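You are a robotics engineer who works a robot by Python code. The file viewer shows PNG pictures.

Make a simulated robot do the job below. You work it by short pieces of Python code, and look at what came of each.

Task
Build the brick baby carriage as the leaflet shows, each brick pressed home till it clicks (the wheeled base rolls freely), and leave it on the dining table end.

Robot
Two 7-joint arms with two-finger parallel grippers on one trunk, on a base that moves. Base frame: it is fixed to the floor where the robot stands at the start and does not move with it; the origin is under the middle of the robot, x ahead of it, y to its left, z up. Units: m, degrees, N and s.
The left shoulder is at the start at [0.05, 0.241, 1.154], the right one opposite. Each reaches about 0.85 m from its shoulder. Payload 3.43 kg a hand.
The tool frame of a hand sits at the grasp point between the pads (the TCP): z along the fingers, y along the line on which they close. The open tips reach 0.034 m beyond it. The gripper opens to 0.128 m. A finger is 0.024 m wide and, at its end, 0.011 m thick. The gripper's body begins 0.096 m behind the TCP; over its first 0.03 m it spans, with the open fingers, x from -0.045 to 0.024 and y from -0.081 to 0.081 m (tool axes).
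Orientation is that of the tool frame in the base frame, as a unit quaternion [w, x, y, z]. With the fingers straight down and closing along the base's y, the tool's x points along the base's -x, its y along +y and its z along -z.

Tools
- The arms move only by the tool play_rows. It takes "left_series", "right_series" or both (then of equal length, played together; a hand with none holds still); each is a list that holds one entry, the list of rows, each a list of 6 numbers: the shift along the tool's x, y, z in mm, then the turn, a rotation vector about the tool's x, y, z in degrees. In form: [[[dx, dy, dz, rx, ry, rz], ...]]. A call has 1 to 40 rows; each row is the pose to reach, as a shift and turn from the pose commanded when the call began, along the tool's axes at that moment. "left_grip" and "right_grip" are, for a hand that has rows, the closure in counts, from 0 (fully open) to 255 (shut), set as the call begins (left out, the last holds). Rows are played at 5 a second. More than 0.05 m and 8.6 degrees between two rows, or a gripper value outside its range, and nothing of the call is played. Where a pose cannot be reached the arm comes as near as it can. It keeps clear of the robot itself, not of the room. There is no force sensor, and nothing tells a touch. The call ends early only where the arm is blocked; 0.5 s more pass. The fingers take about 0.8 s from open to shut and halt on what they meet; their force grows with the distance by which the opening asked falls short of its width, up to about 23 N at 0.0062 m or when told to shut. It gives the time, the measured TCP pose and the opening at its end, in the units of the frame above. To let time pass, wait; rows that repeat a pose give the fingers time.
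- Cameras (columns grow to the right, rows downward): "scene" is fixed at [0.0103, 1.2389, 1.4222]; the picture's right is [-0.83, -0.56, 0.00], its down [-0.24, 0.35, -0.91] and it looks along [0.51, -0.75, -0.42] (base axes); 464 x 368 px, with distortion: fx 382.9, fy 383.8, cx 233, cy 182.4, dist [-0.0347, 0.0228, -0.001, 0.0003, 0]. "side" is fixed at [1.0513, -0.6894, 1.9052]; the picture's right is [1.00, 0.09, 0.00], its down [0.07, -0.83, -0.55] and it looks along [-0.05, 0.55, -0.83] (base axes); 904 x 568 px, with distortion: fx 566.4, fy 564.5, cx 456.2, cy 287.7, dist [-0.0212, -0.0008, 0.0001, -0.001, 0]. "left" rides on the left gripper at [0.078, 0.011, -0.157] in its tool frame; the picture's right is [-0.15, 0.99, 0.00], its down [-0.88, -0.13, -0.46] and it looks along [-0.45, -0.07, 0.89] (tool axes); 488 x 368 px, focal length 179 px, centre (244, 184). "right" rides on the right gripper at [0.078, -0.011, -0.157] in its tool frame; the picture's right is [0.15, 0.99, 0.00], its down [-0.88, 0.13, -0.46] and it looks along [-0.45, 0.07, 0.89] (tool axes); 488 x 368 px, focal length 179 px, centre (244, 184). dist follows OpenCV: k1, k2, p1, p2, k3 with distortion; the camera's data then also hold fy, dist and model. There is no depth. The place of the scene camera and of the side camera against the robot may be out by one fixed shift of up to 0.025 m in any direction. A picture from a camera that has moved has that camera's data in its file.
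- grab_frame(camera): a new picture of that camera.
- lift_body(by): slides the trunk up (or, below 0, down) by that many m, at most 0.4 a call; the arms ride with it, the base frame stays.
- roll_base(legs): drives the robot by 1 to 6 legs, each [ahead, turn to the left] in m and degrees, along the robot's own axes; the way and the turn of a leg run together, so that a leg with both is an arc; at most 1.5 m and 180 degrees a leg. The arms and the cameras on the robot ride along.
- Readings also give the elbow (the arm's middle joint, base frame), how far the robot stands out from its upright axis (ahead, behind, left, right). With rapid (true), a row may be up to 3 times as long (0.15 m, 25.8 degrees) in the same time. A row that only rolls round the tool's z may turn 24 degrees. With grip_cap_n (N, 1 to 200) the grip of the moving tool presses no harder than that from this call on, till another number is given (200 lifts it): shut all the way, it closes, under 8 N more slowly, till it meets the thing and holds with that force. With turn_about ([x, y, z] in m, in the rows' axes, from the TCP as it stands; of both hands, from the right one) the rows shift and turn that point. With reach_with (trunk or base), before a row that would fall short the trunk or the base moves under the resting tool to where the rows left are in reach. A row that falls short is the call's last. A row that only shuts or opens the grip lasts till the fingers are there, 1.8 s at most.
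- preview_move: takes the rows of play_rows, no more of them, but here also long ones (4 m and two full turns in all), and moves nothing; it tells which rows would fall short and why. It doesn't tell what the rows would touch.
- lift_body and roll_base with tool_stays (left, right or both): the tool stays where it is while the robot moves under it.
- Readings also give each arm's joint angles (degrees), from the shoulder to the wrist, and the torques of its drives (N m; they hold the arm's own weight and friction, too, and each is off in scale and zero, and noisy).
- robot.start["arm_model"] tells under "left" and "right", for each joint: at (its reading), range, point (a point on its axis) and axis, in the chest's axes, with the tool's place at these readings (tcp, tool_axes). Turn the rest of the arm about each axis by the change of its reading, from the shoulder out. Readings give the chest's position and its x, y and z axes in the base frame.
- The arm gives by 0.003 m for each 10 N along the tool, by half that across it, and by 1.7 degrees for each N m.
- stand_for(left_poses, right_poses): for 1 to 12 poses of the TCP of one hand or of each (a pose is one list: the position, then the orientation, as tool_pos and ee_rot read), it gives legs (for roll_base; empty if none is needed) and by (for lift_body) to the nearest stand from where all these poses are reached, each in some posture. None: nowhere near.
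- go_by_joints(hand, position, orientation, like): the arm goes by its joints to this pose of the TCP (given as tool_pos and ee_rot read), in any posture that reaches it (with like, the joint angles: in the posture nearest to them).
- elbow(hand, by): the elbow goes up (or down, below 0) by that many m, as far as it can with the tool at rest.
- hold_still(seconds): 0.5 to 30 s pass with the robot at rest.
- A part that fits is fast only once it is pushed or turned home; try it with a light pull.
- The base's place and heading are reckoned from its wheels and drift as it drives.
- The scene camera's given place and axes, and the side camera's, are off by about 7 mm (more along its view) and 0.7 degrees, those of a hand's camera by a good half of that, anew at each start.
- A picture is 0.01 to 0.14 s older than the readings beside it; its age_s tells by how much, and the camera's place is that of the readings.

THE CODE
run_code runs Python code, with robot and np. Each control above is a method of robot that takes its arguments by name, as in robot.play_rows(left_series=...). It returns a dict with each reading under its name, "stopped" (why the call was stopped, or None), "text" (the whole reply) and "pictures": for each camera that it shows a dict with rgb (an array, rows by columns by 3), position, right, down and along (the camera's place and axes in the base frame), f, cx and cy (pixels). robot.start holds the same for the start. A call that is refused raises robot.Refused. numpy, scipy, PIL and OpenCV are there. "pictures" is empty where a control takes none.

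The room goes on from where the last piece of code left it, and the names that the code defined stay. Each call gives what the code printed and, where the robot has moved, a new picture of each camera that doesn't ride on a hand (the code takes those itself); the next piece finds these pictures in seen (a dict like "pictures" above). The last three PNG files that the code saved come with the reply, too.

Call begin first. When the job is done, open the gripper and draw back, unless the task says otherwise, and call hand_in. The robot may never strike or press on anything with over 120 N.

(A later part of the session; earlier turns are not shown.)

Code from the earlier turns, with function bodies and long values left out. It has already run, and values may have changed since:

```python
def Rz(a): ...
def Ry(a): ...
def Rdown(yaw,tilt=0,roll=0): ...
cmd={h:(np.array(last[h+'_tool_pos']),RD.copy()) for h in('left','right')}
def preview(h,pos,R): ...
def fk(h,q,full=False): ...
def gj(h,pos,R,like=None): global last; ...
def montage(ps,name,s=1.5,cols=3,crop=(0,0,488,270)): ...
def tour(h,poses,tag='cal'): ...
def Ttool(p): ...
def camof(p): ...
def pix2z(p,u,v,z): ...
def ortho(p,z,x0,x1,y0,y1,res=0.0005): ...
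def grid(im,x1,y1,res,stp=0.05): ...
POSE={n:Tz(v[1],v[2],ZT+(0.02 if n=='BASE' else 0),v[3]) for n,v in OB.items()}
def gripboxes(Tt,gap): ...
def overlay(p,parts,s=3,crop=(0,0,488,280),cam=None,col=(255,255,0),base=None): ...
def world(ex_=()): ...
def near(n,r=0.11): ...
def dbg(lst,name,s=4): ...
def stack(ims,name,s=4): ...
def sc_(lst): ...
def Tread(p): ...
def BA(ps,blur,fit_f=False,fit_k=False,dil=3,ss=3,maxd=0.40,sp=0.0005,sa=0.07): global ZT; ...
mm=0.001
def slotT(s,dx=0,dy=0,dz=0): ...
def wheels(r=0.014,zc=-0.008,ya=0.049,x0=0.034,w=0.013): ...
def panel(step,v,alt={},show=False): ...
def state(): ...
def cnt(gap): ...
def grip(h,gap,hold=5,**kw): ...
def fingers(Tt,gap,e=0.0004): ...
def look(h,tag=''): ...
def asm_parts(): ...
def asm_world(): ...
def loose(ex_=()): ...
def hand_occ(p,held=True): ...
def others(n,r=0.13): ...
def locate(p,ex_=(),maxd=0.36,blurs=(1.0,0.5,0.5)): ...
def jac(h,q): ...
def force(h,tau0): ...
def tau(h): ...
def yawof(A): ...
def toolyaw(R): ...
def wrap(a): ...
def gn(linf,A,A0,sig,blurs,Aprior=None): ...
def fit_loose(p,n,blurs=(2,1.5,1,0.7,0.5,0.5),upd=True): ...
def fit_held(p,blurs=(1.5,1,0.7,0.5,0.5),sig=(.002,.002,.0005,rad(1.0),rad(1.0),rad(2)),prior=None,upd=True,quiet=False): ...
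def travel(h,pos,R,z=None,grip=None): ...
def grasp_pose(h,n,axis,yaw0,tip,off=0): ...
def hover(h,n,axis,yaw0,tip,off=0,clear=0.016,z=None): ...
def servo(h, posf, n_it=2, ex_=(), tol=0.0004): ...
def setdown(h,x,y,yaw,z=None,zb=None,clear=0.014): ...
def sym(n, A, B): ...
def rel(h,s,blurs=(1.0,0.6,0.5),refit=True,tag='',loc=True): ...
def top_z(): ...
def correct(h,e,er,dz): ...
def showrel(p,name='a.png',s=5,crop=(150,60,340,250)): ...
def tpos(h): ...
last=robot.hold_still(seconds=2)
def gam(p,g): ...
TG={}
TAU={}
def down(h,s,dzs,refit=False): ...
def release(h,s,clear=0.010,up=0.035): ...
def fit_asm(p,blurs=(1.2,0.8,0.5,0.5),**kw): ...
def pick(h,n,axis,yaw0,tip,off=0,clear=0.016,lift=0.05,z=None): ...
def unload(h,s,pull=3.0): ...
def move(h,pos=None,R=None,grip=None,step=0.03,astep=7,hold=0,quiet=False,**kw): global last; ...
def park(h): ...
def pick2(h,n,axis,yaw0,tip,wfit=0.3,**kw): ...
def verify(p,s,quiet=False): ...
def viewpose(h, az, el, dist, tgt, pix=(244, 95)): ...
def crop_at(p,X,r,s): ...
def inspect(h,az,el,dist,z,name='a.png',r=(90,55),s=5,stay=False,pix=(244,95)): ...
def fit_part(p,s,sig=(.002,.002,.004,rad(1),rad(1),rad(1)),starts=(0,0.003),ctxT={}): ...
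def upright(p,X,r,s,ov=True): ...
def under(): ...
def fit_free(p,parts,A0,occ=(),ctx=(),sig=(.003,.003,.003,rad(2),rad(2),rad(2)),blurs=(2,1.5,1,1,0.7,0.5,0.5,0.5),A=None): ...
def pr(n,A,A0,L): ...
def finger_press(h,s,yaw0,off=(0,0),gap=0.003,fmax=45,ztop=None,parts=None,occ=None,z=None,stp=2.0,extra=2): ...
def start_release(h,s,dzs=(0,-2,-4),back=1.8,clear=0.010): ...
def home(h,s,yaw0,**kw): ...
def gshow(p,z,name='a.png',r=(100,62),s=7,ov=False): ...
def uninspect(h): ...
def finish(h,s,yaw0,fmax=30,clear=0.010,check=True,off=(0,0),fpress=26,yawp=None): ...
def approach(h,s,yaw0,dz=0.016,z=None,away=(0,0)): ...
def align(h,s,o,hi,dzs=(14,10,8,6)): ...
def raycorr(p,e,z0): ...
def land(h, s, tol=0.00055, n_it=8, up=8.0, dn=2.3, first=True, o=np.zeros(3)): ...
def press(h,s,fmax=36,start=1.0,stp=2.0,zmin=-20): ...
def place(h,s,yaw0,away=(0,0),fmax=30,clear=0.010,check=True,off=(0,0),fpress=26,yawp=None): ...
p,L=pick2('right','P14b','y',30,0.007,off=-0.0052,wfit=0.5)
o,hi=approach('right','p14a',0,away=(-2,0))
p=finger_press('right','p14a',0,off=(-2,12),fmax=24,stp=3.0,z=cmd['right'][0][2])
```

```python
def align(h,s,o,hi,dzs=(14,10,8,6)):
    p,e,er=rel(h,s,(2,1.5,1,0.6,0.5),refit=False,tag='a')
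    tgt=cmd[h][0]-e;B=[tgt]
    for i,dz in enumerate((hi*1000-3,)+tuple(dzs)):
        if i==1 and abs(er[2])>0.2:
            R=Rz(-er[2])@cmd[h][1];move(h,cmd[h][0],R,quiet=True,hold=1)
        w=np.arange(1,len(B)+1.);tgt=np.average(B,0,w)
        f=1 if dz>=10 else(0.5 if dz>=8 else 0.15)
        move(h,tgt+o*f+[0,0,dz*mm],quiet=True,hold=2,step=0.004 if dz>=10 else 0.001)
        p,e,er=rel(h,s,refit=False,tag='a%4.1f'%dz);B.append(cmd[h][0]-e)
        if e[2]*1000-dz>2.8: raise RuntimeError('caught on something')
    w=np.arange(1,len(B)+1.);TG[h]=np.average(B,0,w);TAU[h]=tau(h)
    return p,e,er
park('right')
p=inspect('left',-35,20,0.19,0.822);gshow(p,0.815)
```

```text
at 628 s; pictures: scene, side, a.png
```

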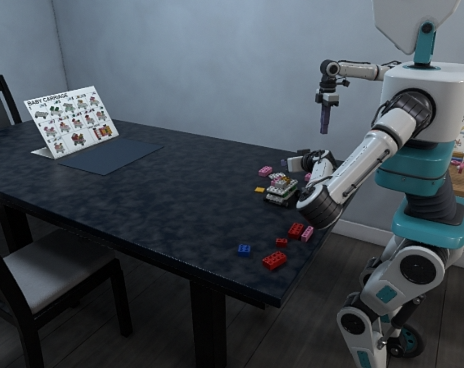

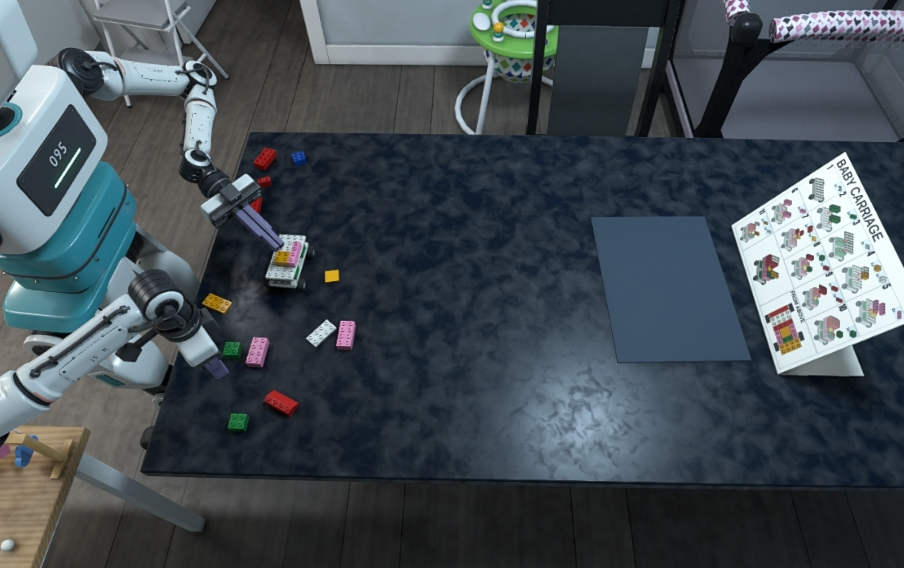

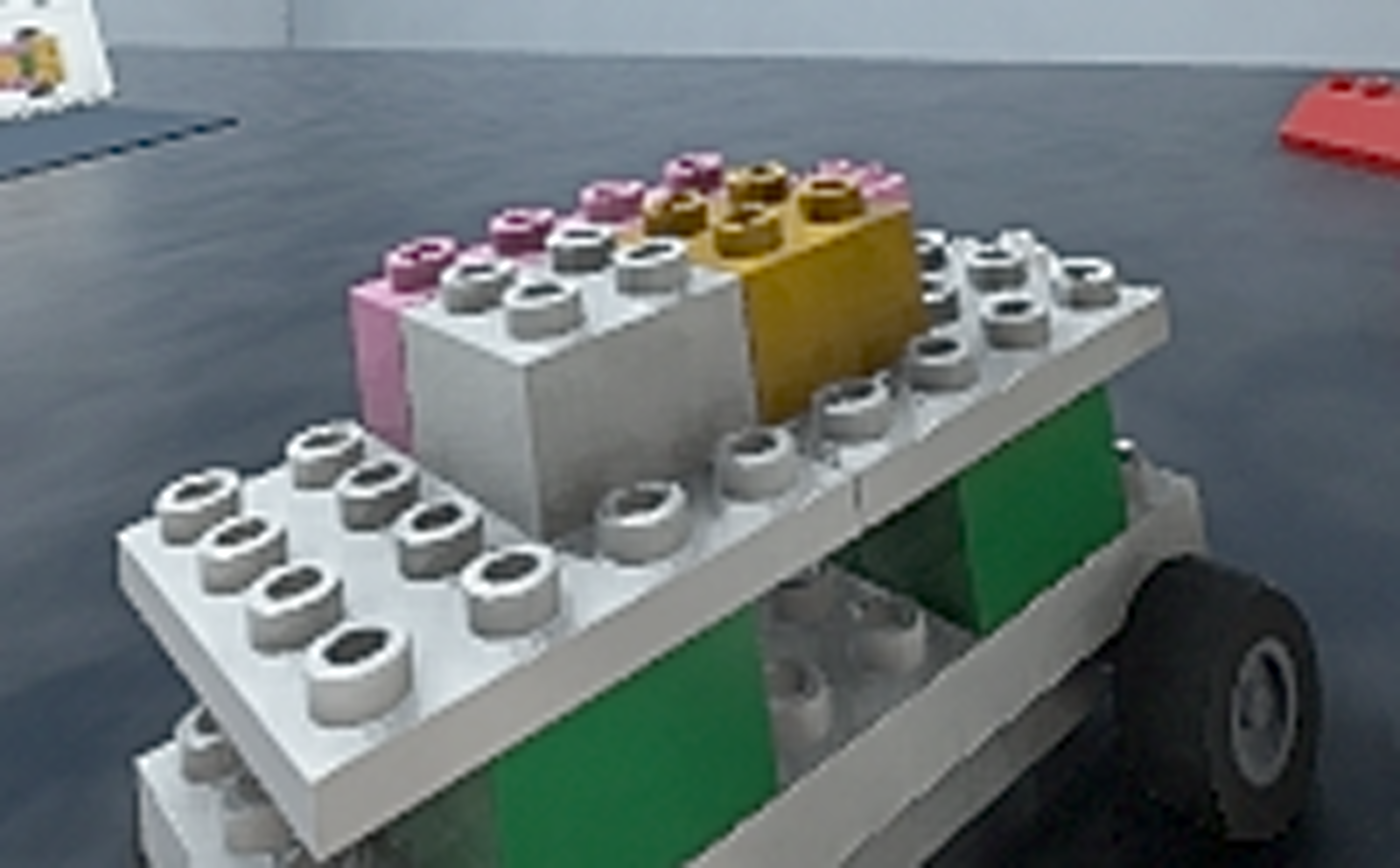

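```python
uninspect('left')
p,L=pick2('left','P14a','y',0,0.007,off=0.0052,wfit=0.5)
stack([L['dbg']],'b.png',5)
ok=place('left','p14b',0,away=(2,0),off=(2,0),fpress=22)
```

```text
left at [0.5649 0.3586 0.9571] err [ 4.9 -1.4 -2.9] [-0.26 -0.02 -0.03] gap 0.0024 stop None
Traceback (most recent call last):
  File "code39", line 5, in pick2
    p,L=_pick(h,n,axis,yaw0,tip,**kw)
        ~~~~~^^^^^^^^^^^^^^^^^^^^^^^^
  File "code37", line 22, in pick
    p,L=hover(h,n,axis,yaw0,tip,off,clear,z)
        ~~~~~^^^^^^^^^^^^^^^^^^^^^^^^^^^^^^^
  File "code25", line 55, in hover
    travel(h,pos,R,z=z,grip=cnt(w+clear))
    ~~~~~~^^^^^^^^^^^^^^^^^^^^^^^^^^^^^^^
  File "code25", line 43, in travel
    if 'short' in t: raise RuntimeError(t)
                     ^^^^^^^^^^^^^^^^^^^^^
RuntimeError: left hand would fall short: row 6 (row 6: joint 4 at its end (1 is at the shoulder); short by 0.01 m and 2.0 degrees; the last pose is in reach with the trunk moved by 0.05 m; with reach_with the robot looks for a place from which the rows are in reach)
at 632 s; pictures: scene, side
```

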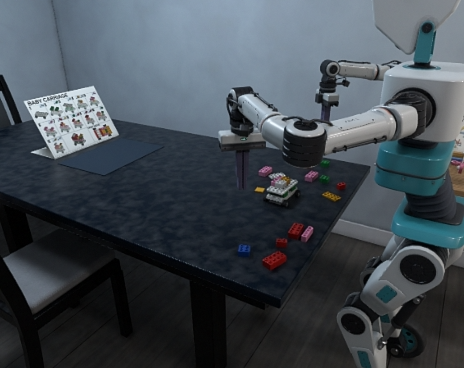

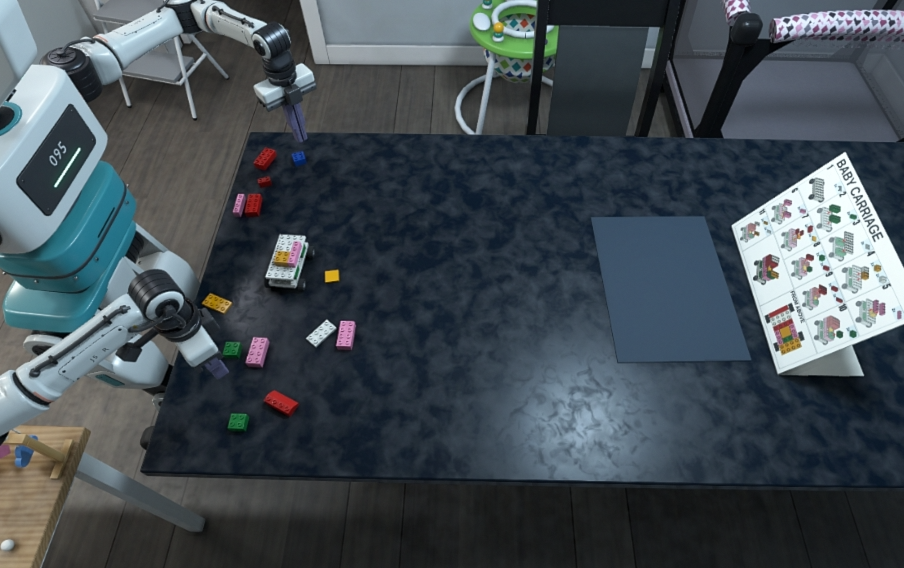

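```python
move('left',[0.48,0.30,0.85],Rdown(0),quiet=True)
for z in(0.85,0.83,0.80): print(z,preview('left',[0.380,0.258,z],Rdown(4)))
p,L=pick2('left','P14a','y',0,0.007,off=0.0052,wfit=0.5,z=0.845,lift=0.04)
stack([L['dbg']],'b.png',5)
move('left',[0.46,0.24,0.86],quiet=True)
ok=place('left','p14b',0,away=(2,0),off=(2,0),fpress=22)
```

```text
0.85 every row is in reach
0.83 every row is in reach
0.8 every row is in reach
 fit P14a shift [-0.2  0.1] dyaw -0.1 r2 0.90 n 899
 finger clearance 16.1 mm to R24a
 fit P14a shift [-0.  -0.1] dyaw 0.1 r2 0.87 n 988
 at grasp, off by [0.7 0.1 0.2]
 gap 62.7 expected in tool [-4.9 -0.8 40.6]
 held P14a in tool [-5.  -0.8 40.6] change [ 0.07 -0.02 -0.09] [ 0.16  0.12 -0.2 ] r2 0.74 n 1047 sd [0.11 0.11 0.24] [0.26 0.17 0.13]
 use [-4.92 -0.8  40.6 ]
a err [-2.56  0.63 29.8 ] rot [-0.15 -0.28 -0.11] | base moved [-0.1 -0.1  0.2] dz -0.7 [-0.2  0. ] r2 0.85 
a28.0 err [-1.23  0.29 27.69] rot [-0.06 -0.31 -0.07] | base moved [-0.  -0.1 -0. ] dz -0.6 [-0.  0.] r2 0.85 
a14.0 err [-0.34  0.1  14.23] rot [-0.21 -0.39 -0.16] | base moved [ 0.1 -0.   0.1] dz -0.3 [-0.1 -0.3] r2 0.83 
a10.0 err [-1.23 -0.58 10.63] rot [-0.17 -0.39 -0.11] | base moved [-0.2 -0.1 -0.1] dz -0.5 [-0.  -0.3] r2 0.86 
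a 8.0 err [-1.3  -0.47  8.32] rot [-0.2  -0.32 -0.17] | base moved [0.3 0.5 0.1] dz -1.0 [-0.1 -0.1] r2 0.86 
a 6.0 err [-0.04 -1.6   6.79] rot [-0.23 -0.36 -0.11] | base moved [ 0.1 -0.1 -0.1] dz -0.7 [-0.1 -0. ] r2 0.85 
land F [-2. -0.  3.] err [-0.01  0.04  3.13] rot [-0.2  -0.18 -0.01] | base moved [ 0.   0.1 -0.1] dz -0.4 [-0.1  0.1] r2 0.86 
    corrected [-0.3   0.11]
d  1.0 F [-2. -0.  4.] err [-0.02  0.04  3.14] rot [-0.19 -0.19  0.01] | base moved [ 0.  0. -0.] dz -0.5 [-0.   0.1] r2 0.86 
d -1.0 F [ 0. -0.  6.] err [-0.02  0.05  2.98] rot [-0.23 -0.43  0.03] | base moved [0.  0.4 0. ] dz -0.5 [-0.   0.1] r2 0.86 
d -3.0 F [-2.  1. 10.] err [-0.03  0.03  2.7 ] rot [-0.25 -0.42  0.01] | base moved [-0.1 -1.1 -0. ] dz -0.6 [-0. -0.] r2 0.85 
d -5.0 F [-1.  1. 10.] err [0.01 0.04 0.22] rot [-0.38 -0.55 -0.05] | base moved [-0.  -0.5  0.1] dz -0.5 [-0.1  0.1] r2 0.86 
d -7.0 F [-3.  1. 14.] err [ 0.02  0.06 -0.02] rot [-0.2  -0.45 -0.06] | base moved [-0.   0.2  0. ] dz -0.5 [-0.1  0. ] r2 0.86 
SEATED True
 released; base moved [ 0.4  1.9 -0.1] r2 0.84 at [0.5713 0.0709] yaw 179.5
 press p14b (cmd: force, height read/seen) 2:-0N z3.5/2.4 | -1:3N z0.4/-0.2 | -4:8N z0.4/-0.3 | -7:15N z0.3/-0.1 | -10:21N z-0.1/-0.4 | -13:26N z0.8/-0.3
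 base moved [ 0.  -0.4 -0. ] r2 0.87 dz -0.9
at 675 s; pictures: scene, side, b.png, a.png
```

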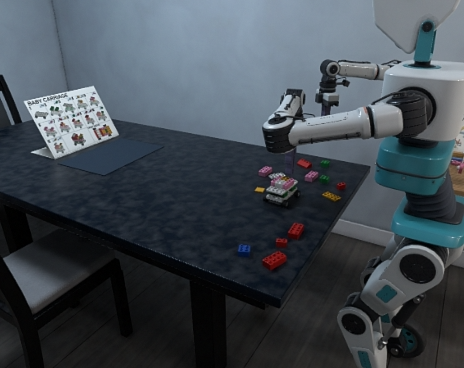

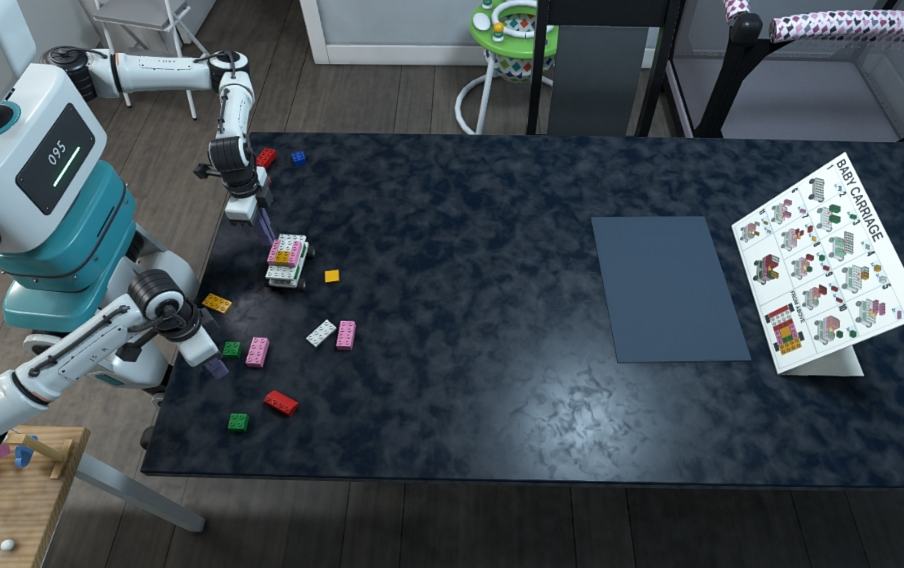

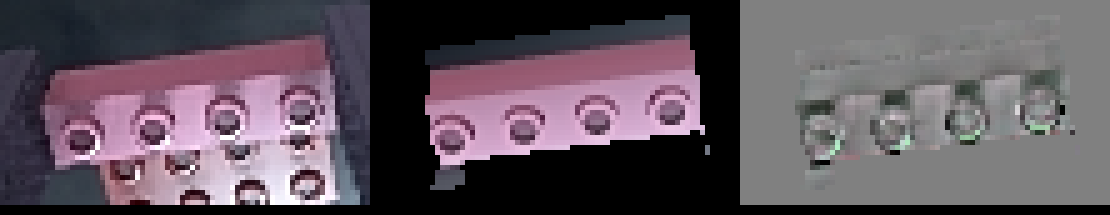

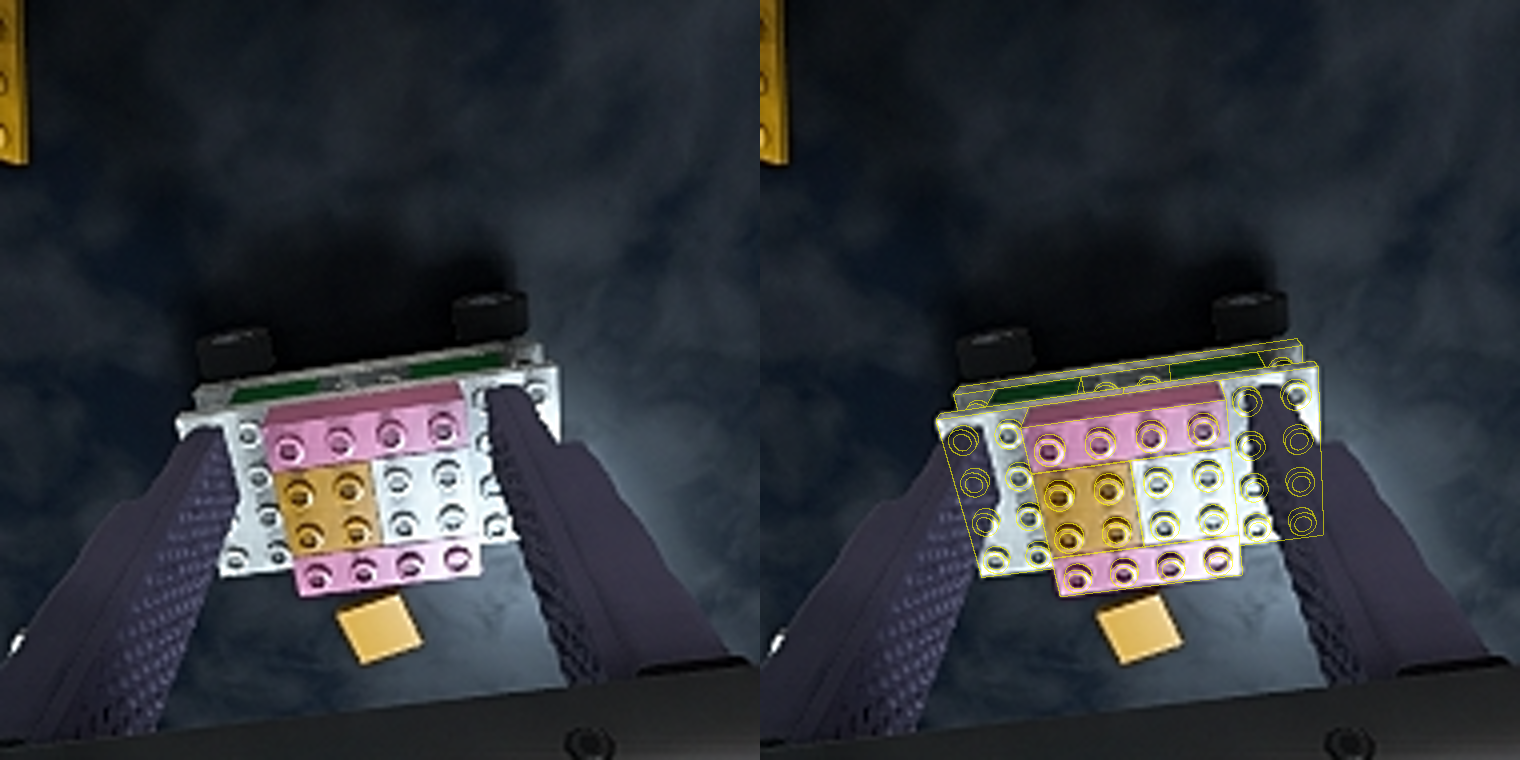

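```python
def finish(h,s,yaw0,fmax=32,clear=0.010,check=True,off=(0,0),fpress=26,yawp=None,roll=0):
    p,e,ok=press(h,s,fmax=fmax);print('SEATED',ok)
    if not ok:
        showrel(p,'a.png',s=4);move(h,TG[h]+[0,0,0.002],quiet=True,step=0.003,hold=1);return False
    move(h,TG[h]+[0,0,e[2]-0.001],quiet=True,step=0.003,hold=1)
    if roll:
        d=POSE['BASE'][:3,1]*roll;move(h,cmd[h][0]+d,quiet=True,step=0.003,hold=3);POSE['BASE'][:3,3]+=d
    p=release(h,s,clear,up=0.03);showrel(p,'a.png',s=4)
    if check: finger_press(h,s,yawp if yawp is not None else yaw0,off=off,fmax=fpress,stp=3.0,z=cmd[h][0][2])
    return True
def place(h,s,yaw0,away=(0,0),**kw):
    o,hi=approach(h,s,yaw0,away=away);align(h,s,o,hi);p,e,ok=land(h,s,o=o)
    if not ok: showrel(p,'a.png',s=4);print('NOT LANDED');return False
    return finish(h,s,yaw0,**kw)
park('left')
p,L=pick2('right','P24a','y',0,0.007,off=-0.0022,wfit=0.5)
ok=place('right','p24b',90,away=(0,2),off=(0,-4),roll=0.025)
```

```text
fit P24a shift [-0.1 -0.1] dyaw 0.1 r2 0.89 n 1468
 finger clearance 38.7 mm to G22a
 fit P24a shift [-0.  0.] dyaw 0.1 r2 0.87 n 1630
 at grasp, off by [-0.7  0.1 -0.4]
 gap 62.9 expected in tool [ 2.8  1.  42.1]
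 held P24a in tool [ 2.6  1.1 42.3] change [ 0.16  0.11 -0.15] [ 0.02  0.04 -0.15] r2 0.75 n 1825 sd [0.09 0.1  0.2 ] [0.24 0.19 0.12]
 use [ 2.68  0.97 42.21]
a err [ 3.11 -1.7  31.54] rot [ 0.04 -0.47  0.1 ] | base moved [-0.3  0.1 -0.2] dz -0.3 [-0.1 -0. ] r2 0.87 
a28.0 err [-0.14 -2.71 28.9 ] rot [ 0.04 -0.02  0.2 ] | base moved [ 0.1 -0.1 -0.1] dz -0.5 [ 0.1 -0.1] r2 0.88 
a14.0 err [-1.77 -1.81 15.28] rot [-0.02  0.12  0.16] | base moved [0.1 0.2 0.1] dz -0.6 [0.1 0. ] r2 0.87 
a10.0 err [-1.02 -2.97 10.48] rot [0.05 0.13 0.13] | base moved [0.1 0.  0. ] dz -0.5 [0.1 0. ] r2 0.88 
a 8.0 err [ 0.51 -1.58  8.06] rot [ 0.08 -0.01  0.14] | base moved [-0.2  0.   0. ] dz -0.7 [ 0.1 -0.1] r2 0.89 
a 6.0 err [ 0.04 -0.72  5.03] rot [0.05 0.01 0.19] | base moved [ 0.  -0.  -0.1] dz -0.7 [ 0.1 -0.1] r2 0.87 
land F [-1. -0.  6.] err [ 0.12 -0.24  4.46] rot [0.1  0.03 0.14] | base moved [-0.2  0.9  0.1] dz -0.7 [ 0. -0.] r2 0.88 
    corrected [0.08 0.  ]
d  1.0 F [-0. -0.  7.] err [ 0.11 -0.15  4.36] rot [0.03 0.05 0.15] | base moved [ 0.1  0.6 -0. ] dz -0.8 [ 0.1 -0. ] r2 0.87 
d -1.0 F [-1. -0. 11.] err [ 0.13 -0.18  4.3 ] rot [0.09 0.07 0.16] | base moved [-0.   0.2  0. ] dz -0.9 [ 0.1 -0.1] r2 0.88 
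d -3.0 F [ 0. -0. 17.] err [ 0.13 -0.22  4.02] rot [ 0.18 -0.12  0.18] | base moved [ 0.   0.2 -0. ] dz -0.9 [ 0.1 -0. ] r2 0.88 
d -5.0 F [-0. -1. 21.] err [ 0.15 -0.18  3.78] rot [ 0.2  -0.17  0.18] | base moved [-0.   0.3 -0. ] dz -0.8 [ 0.1 -0.1] r2 0.89 
d -7.0 F [-1. -1. 25.] err [ 0.12 -0.15  3.59] rot [ 0.18 -0.11  0.18] | base moved [0.1 0.5 0. ] dz -0.8 [ 0. -0.] r2 0.89 
d -9.0 F [-1. -1. 28.] err [0.09 0.03 2.49] rot [ 0.34 -0.09  0.15] | base moved [0.1 0.2 0. ] dz -0.7 [ 0.1 -0. ] r2 0.88 
d-11.0 F [ 1. -1. 28.] err [0.1  0.06 1.75] rot [ 0.33 -0.28  0.11] | base moved [-0.  -0.3  0. ] dz -0.8 [ 0.  -0.1] r2 0.88 
d-13.0 F [ 1. -1. 30.] err [ 0.06  0.03 -0.97] rot [ 0.42 -0.22  0.1 ] | base moved [0.  0.6 0. ] dz -0.7 [0.1 0. ] r2 0.88 
SEATED True
 released; base moved [-0.4 -3.2 -0.3] r2 0.84 at [0.5705 0.0458] yaw 179.2
 press p24b (cmd: force, height read/seen) 2:1N z1.9/2.2 | -1:4N z0.2/0.7 | -4:9N z0.3/0.5 | -7:16N z0.5/0.7 | -10:23N z-0.4/0.2 | -13:29N z0.5/0.3
 base moved [ 0.1  0.2 -0.1] r2 0.78 dz 1.2
at 728 s; pictures: scene, side, a.png
```

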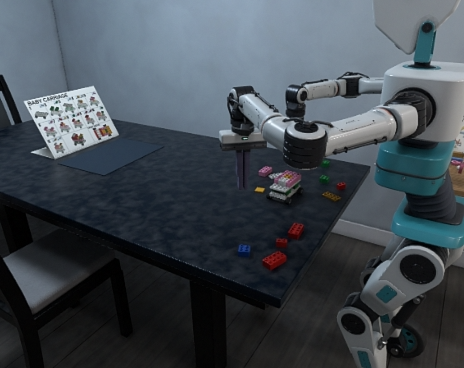

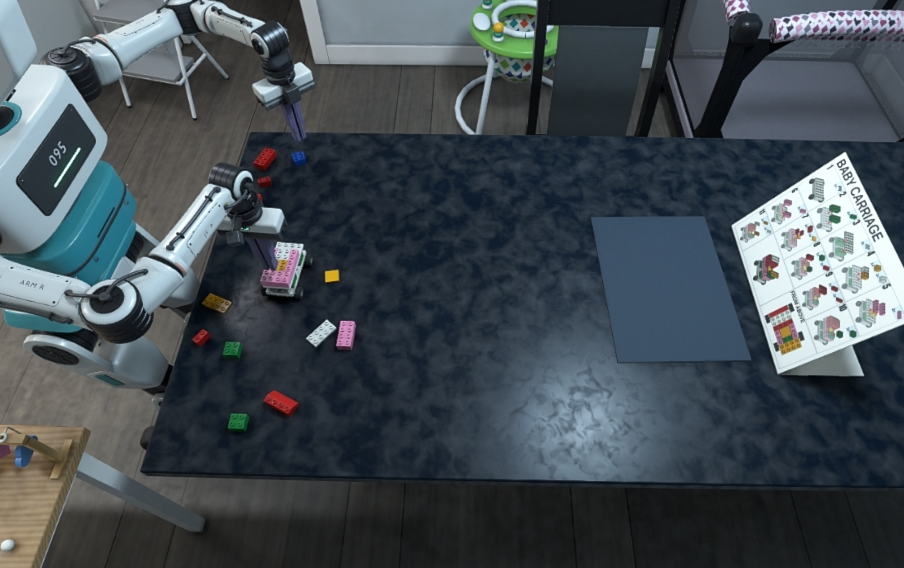

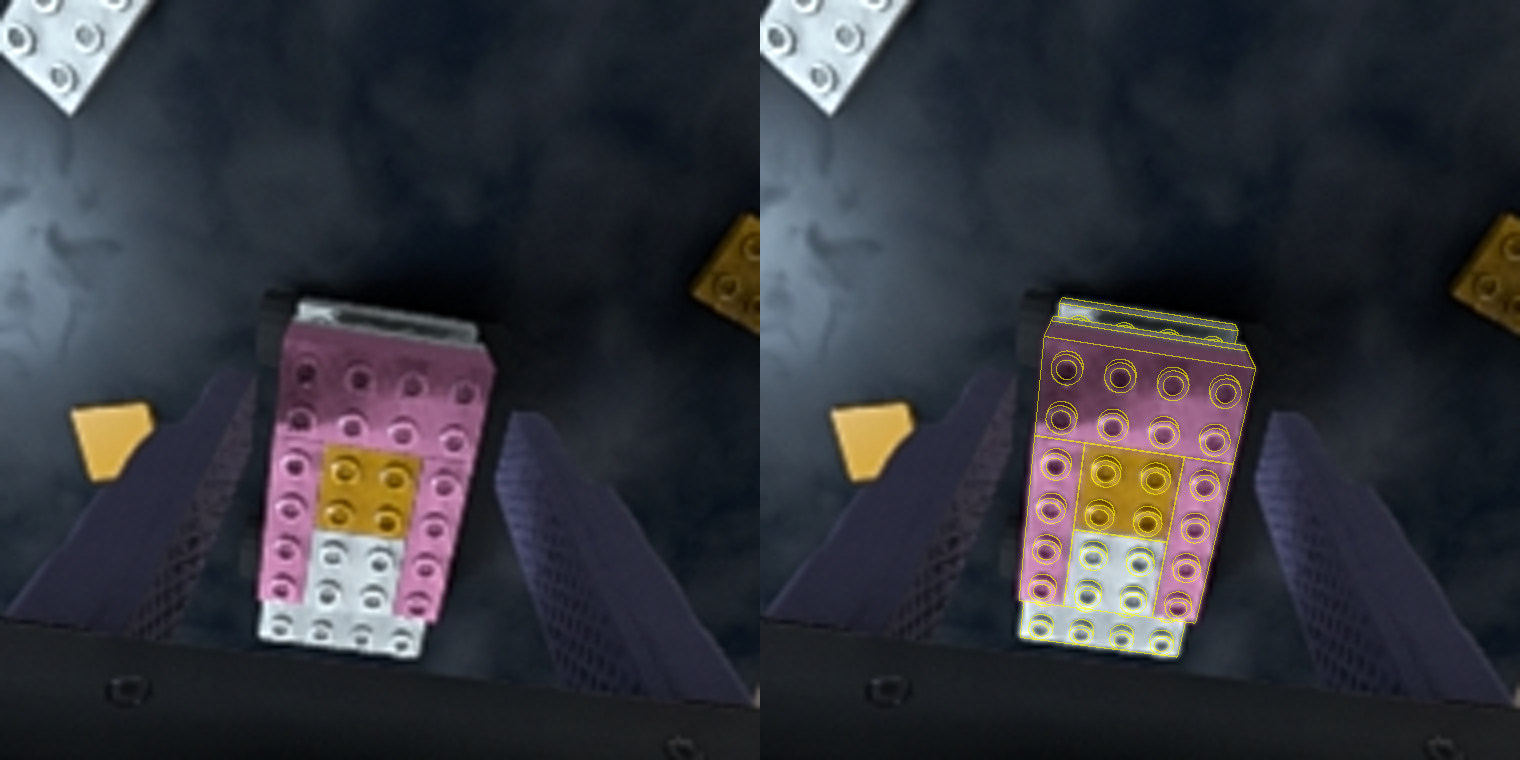

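```python
p,L=pick2('right','P24b','y',0,0.007,off=0.0022,wfit=0.5)
ok=place('right','p24a',90,away=(0,-2),off=(0,4),fpress=30)
```

```text
fit P24b shift [0.1 0.1] dyaw 0.1 r2 0.88 n 1439
 finger clearance 21.5 mm to WP24
 fit P24b shift [0.  0.1] dyaw -0.1 r2 0.87 n 1612
 at grasp, off by [0.2 0.2 0.1]
 gap 62.3 expected in tool [-2.6  1.  42.2]
 held P24b in tool [-2.8  1.1 42.1] change [0.28 0.15 0.07] [-0.    0.21 -0.33] r2 0.77 n 1769 sd [0.1  0.1  0.21] [0.25 0.19 0.12]
 use [-2.69  0.97 42.13]
a err [ 0.55  1.18 32.14] rot [ 0.64 -0.6   0.3 ] | base moved [-0.7 -0.4 -0.2] dz -0.5 [ 0.6 -0.4] r2 0.86 
a28.0 err [ 0.27  2.01 27.56] rot [ 0.62 -0.47  0.29] | base moved [ 0.3  0.2 -0. ] dz -0.9 [ 0.6 -0.4] r2 0.86 
a14.0 err [-0.03  1.85 13.81] rot [ 0.44 -0.5  -0.21] | base moved [-0.2  0.1 -0. ] dz -0.6 [ 0.4 -0.4] r2 0.85 
a10.0 err [ 0.62  1.55 10.17] rot [ 0.64 -0.78 -0.25] | base moved [-0.7 -0.3  0.1] dz -1.4 [ 0.2 -0.2] r2 0.85 
a 8.0 err [0.57 0.75 7.78] rot [ 0.64 -0.85 -0.21] | base moved [-0.3  0.  -0.1] dz -1.0 [ 0.2 -0.2] r2 0.85 
a 6.0 err [0.42 0.88 5.61] rot [ 0.62 -0.8  -0.19] | base moved [0.5 0.1 0. ] dz -1.3 [ 0.2 -0.2] r2 0.85 
land F [-0.  0.  5.] err [-0.29  0.52  4.75] rot [ 0.62 -0.72 -0.2 ] | base moved [ 0.2 -0.4  0. ] dz -0.8 [ 0.1 -0.2] r2 0.85 
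    corrected [-0.33  0.9 ]
 up err [0.26 0.73 8.79] rot [ 0.55 -0.6  -0.2 ] | base moved [0.3 0.1 0. ] dz -0.6 [ 0.4 -0.5] r2 0.84 
 up err [0.35 0.49 9.11] rot [ 0.62 -0.8  -0.2 ] | base moved [-0.2 -0.1 -0. ] dz -0.8 [ 0.1 -0.2] r2 0.85 
land F [ 0. -0.  4.] err [ 0.88 -0.22  4.45] rot [ 0.51 -0.46 -0.2 ] | base moved [-0.4  0.4 -0. ] dz -0.7 [ 0.3 -0.4] r2 0.85 
    corrected [0.85 0.04]
 up err [1.32 0.02 8.57] rot [ 0.6  -0.75 -0.25] | base moved [ 0.  -0.4  0. ] dz -1.0 [ 0.1 -0.2] r2 0.85 
 up err [0.61 0.37 8.72] rot [ 0.5  -0.49 -0.24] | base moved [ 0.8  0.3 -0. ] dz -0.5 [ 0.4 -0.4] r2 0.85 
land F [1. 0. 1.] err [ 0.01 -0.46  3.96] rot [ 0.41 -0.59  0.06] | base moved [-0.4  1.1 -0.2] dz -0.6 [ 0.3 -0.4] r2 0.84 
land F [1. 0. 5.] err [ 0.06 -0.43  3.95] rot [ 0.63 -0.88  0.08] | base moved [-0.  -1.3  0. ] dz -1.0 [ 0.2 -0.3] r2 0.85 
    corrected [ 0.05 -0.36]
d  1.0 F [1. 0. 5.] err [ 0.06 -0.42  3.99] rot [ 0.66 -0.9   0.08] | base moved [ 0.  -0.1 -0. ] dz -0.8 [ 0.1 -0.2] r2 0.85 
d -1.0 F [ 1. -1. 11.] err [ 0.07 -0.42  3.77] rot [ 0.7  -0.88  0.1 ] | base moved [-0.4  1.2 -0. ] dz -0.9 [ 0.1 -0.2] r2 0.85 
d -3.0 F [ 1.  0. 15.] err [ 0.09 -0.45  3.43] rot [ 0.7  -1.05  0.09] | base moved [-0.3 -0.3 -0. ] dz -0.7 [ 0.1 -0.2] r2 0.85 
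d -5.0 F [ 1. -1. 20.] err [ 0.07 -0.47  3.05] rot [ 0.68 -0.91  0.09] | base moved [0.2 0.6 0. ] dz -0.6 [ 0.3 -0.4] r2 0.85 
d -7.0 F [ 3. -0. 20.] err [ 0.12 -0.4   1.21] rot [ 0.89 -1.17  0.09] | base moved [0.5 1.3 0. ] dz -0.9 [ 0.2 -0.3] r2 0.85 
d -9.0 F [ 1. -1. 23.] err [ 0.08 -0.42  0.9 ] rot [ 0.81 -0.85  0.08] | base moved [0.3 0.4 0. ] dz -0.6 [ 0.3 -0.4] r2 0.85 
SEATED True
 released; base moved [ 0.1 -2.1 -0. ] r2 0.84 at [0.5704 0.0461] yaw 178.9
 press p24a (cmd: force, height read/seen) 2:-1N z2.0/2.6 | -1:2N z0.7/1.0 | -4:7N z0.5/0.7 | -7:16N z0.2/0.9 | -10:24N z0.3/0.1 | -13:31N z-0.4/0.2
 base moved [ 0.3  1.7 -0. ] r2 0.89 dz -0.4
at 782 s; pictures: scene, side, a.png
```

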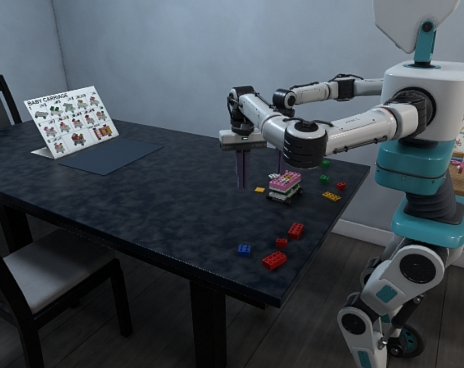

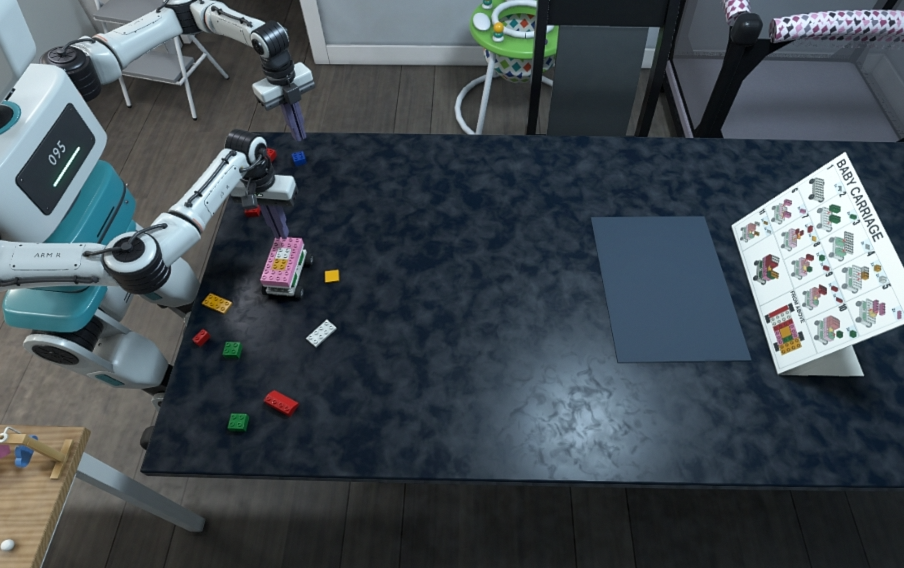

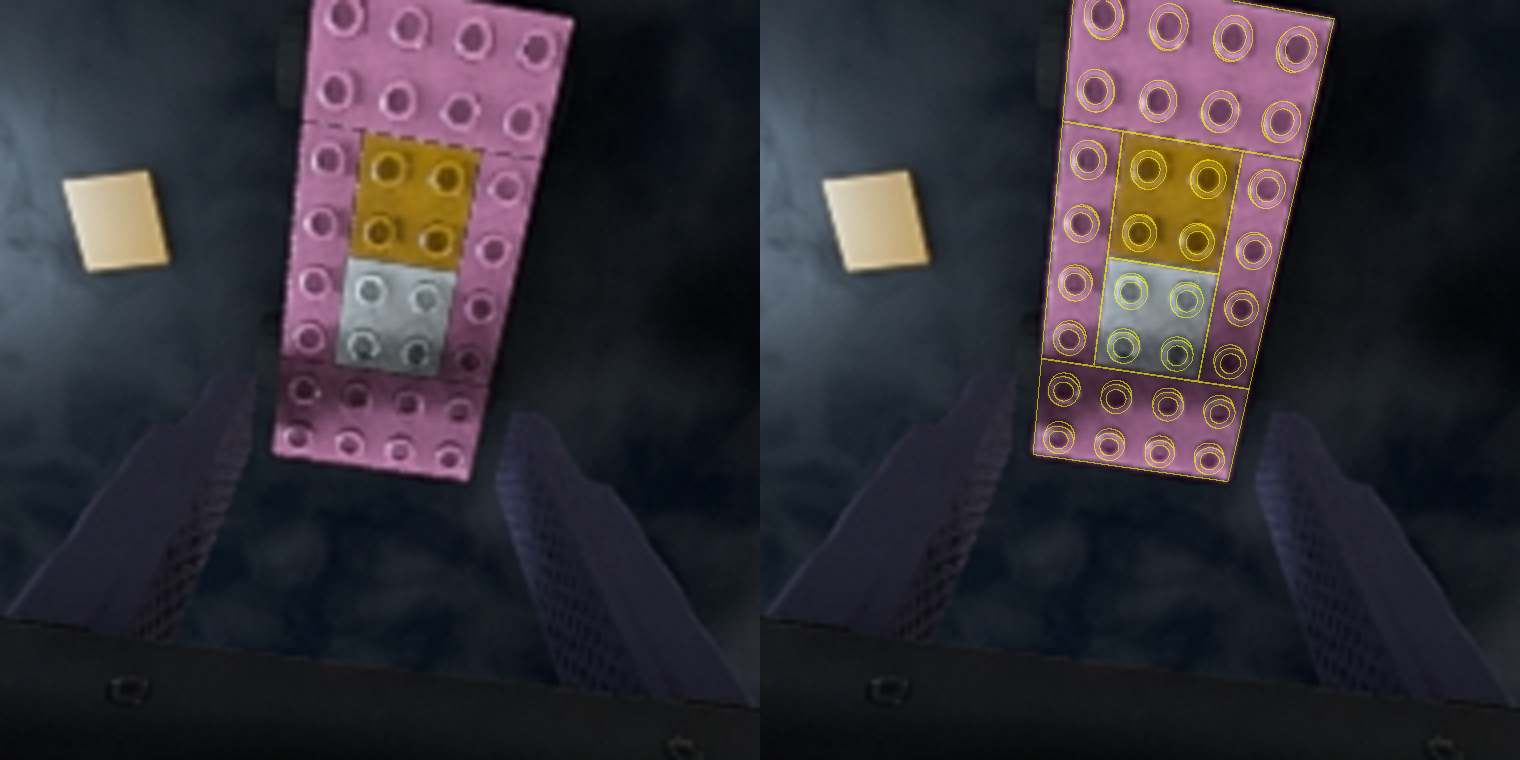

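```python
park('right')
p=inspect('left',-8,14,0.19,0.825);gshow(p,0.818,r=(105,58));print(last['left_elbow'],last['left_joint angles'])
```

```text
[0.3537, 0.3675, 0.96] [41.6, 27.3, -93.4, 125.1, -35.4, -90.4, 86.2]
at 790 s; pictures: scene, side, a.png
```

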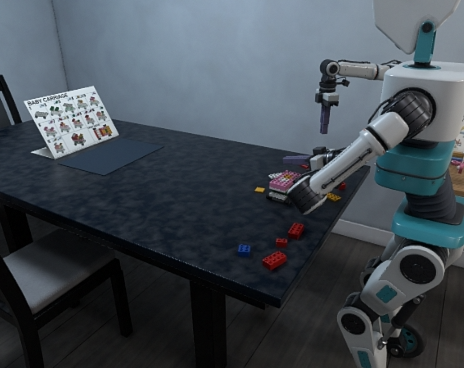

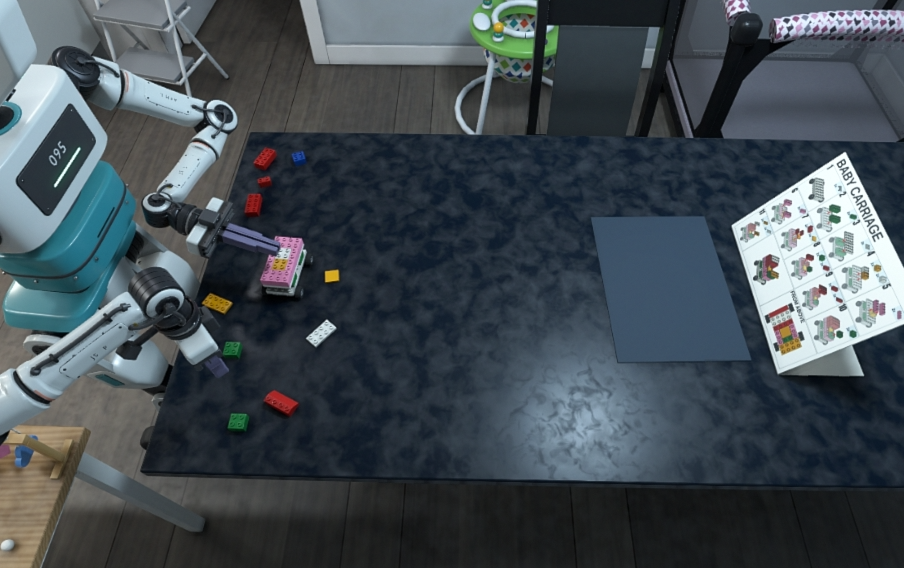

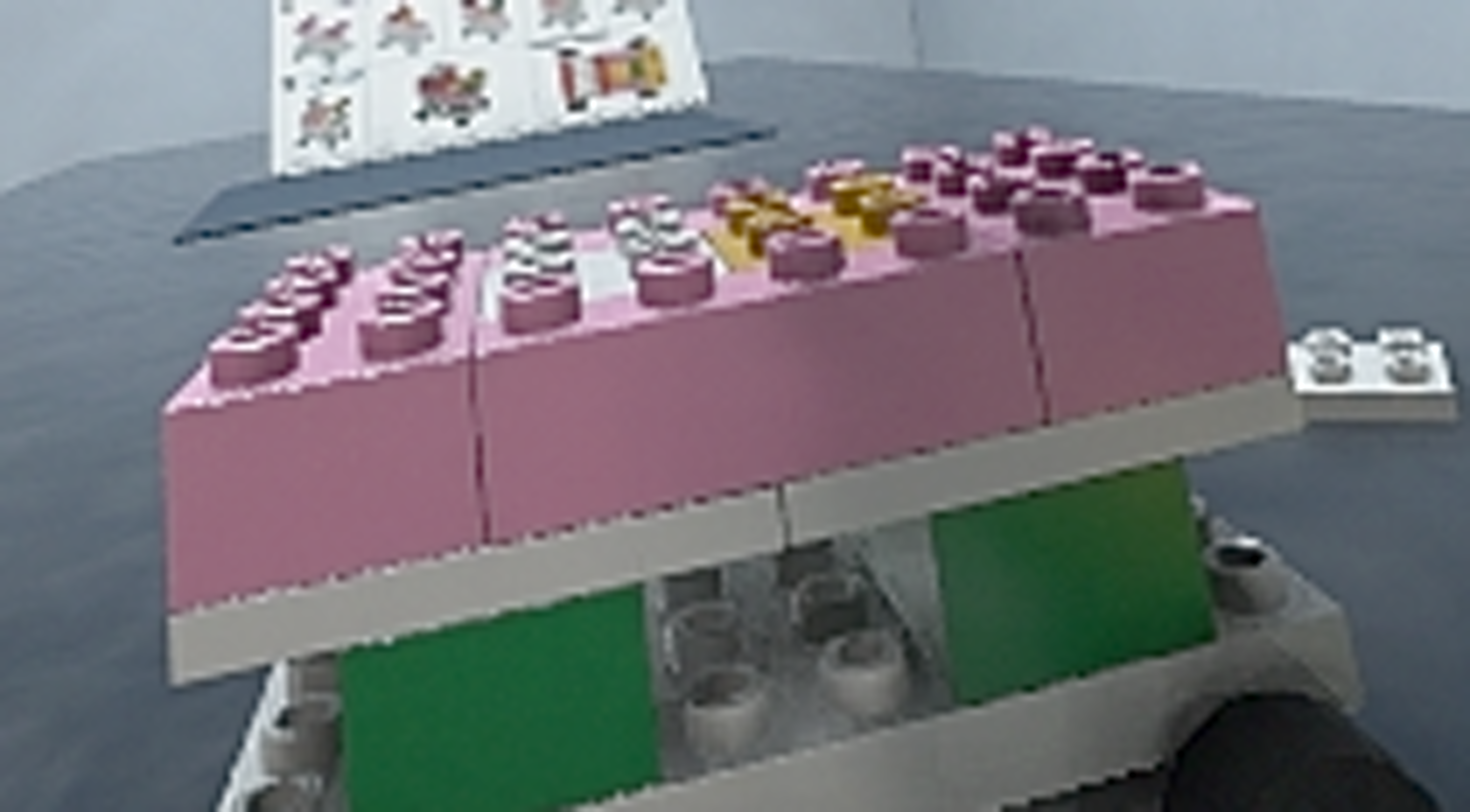

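```python
uninspect('left')
p,L=pick2('left','R12a','x',0,0.007,wfit=0.5,z=0.90)
stack([L['dbg']],'b.png',6)
ok=place('left','r12b',-90,off=(2,0),fpress=16,fmax=22)
```

```text
fit R12a shift [-0. -0.] dyaw -0.2 r2 0.78 n 403
 finger clearance 20.9 mm to R24a
 fit R12a shift [0.1 0.1] dyaw 0.5 r2 0.74 n 443
 at grasp, off by [0.8 0.5 0.2]
 gap 14.6 expected in tool [-1.1 -0.8 40.5]
 held R12a in tool [-1.5 -0.8 40.4] change [ 0.03 -0.45  0.05] [ 0.03 -0.07 -0.08] r2 0.45 n 333 sd [0.13 0.13 0.28] [0.24 0.27 0.26]
 use [-1.29 -0.8  40.43]
a err [ 1.05 -1.54 27.98] rot [-0.26 -0.35 -0.  ] | base moved [0.3 0.1 0.1] dz 0.3 [-0.  -0.1] r2 0.92 
a27.0 err [ 0.27  1.2  27.07] rot [-0.26 -0.27 -0.01] | base moved [ 0.1  0.2 -0.1] dz -0.0 [-0. -0.] r2 0.91 
a14.0 err [-7.000e-02 -1.000e-02  1.444e+01] rot [-0.23 -0.17 -0.01] | base moved [ 0.1 -0.3  0.1] dz 0.0 [-0.3 -0.1] r2 0.91 
a10.0 err [ 1.33 -0.25 10.69] rot [-0.18 -0.22  0.02] | base moved [ 0.2 -0.1 -0. ] dz -0.1 [-0.  -0.1] r2 0.91 
a 8.0 err [-0.16 -0.02  8.08] rot [-0.23 -0.22  0.  ] | base moved [-0.1  0.  -0. ] dz -0.0 [-0. -0.] r2 0.91 
a 6.0 err [-0.24 -0.04  6.95] rot [-0.16 -0.16  0.01] | base moved [ 0.   0.2 -0.1] dz -0.3 [-0.2 -0.1] r2 0.91 
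land F [-0. -1.  1.] err [0.08 0.02 3.18] rot [-0.17 -0.18  0.04] | base moved [ 0.3 -0.2  0.1] dz -0.1 [-0.3 -0.2] r2 0.91 
land F [-1. -0.  4.] err [0.1  0.01 2.75] rot [-0.19 -0.19  0.05] | base moved [-0.   0.4 -0. ] dz -0.0 [-0.3 -0.3] r2 0.91 
    corrected [0.2  0.43]
d  1.0 F [-1. -0.  3.] err [0.09 0.01 2.76] rot [-0.2  -0.26  0.06] | base moved [-0.1 -0.  -0. ] dz -0.1 [-0.3 -0.2] r2 0.91 
d -1.0 F [-1.  1.  7.] err [0.08 0.   2.14] rot [-0.29 -0.33  0.06] | base moved [-0.2  0.1 -0.1] dz -0.1 [-0.2 -0.1] r2 0.91 
d -3.0 F [-1.  0.  6.] err [ 0.07 -0.01 -0.45] rot [-0.26 -0.31  0.08] | base moved [-0.3 -0.4  0.1] dz -0.0 [-0.2  0. ] r2 0.91 
d -5.0 F [-1.  0. 11.] err [ 0.07 -0.01 -0.5 ] rot [-0.31 -0.36  0.09] | base moved [-0.  0. -0.] dz -0.0 [-0.2  0. ] r2 0.91 
SEATED True
 released; base moved [ 1.1 -0.1  0. ] r2 0.89 at [0.5713 0.0475] yaw 179.0
 press r12b (cmd: force, height read/seen) 2:-0N z2.0/2.1 | -1:0N z1.0/0.0 | -4:8N z0.7/-0.2 | -7:15N z0.7/-0.3 | -10:20N z0.2/-0.3
 base moved [-0.  -0.7 -0.1] r2 0.91 dz -1.1
at 837 s; pictures: scene, side, b.png, a.png
```

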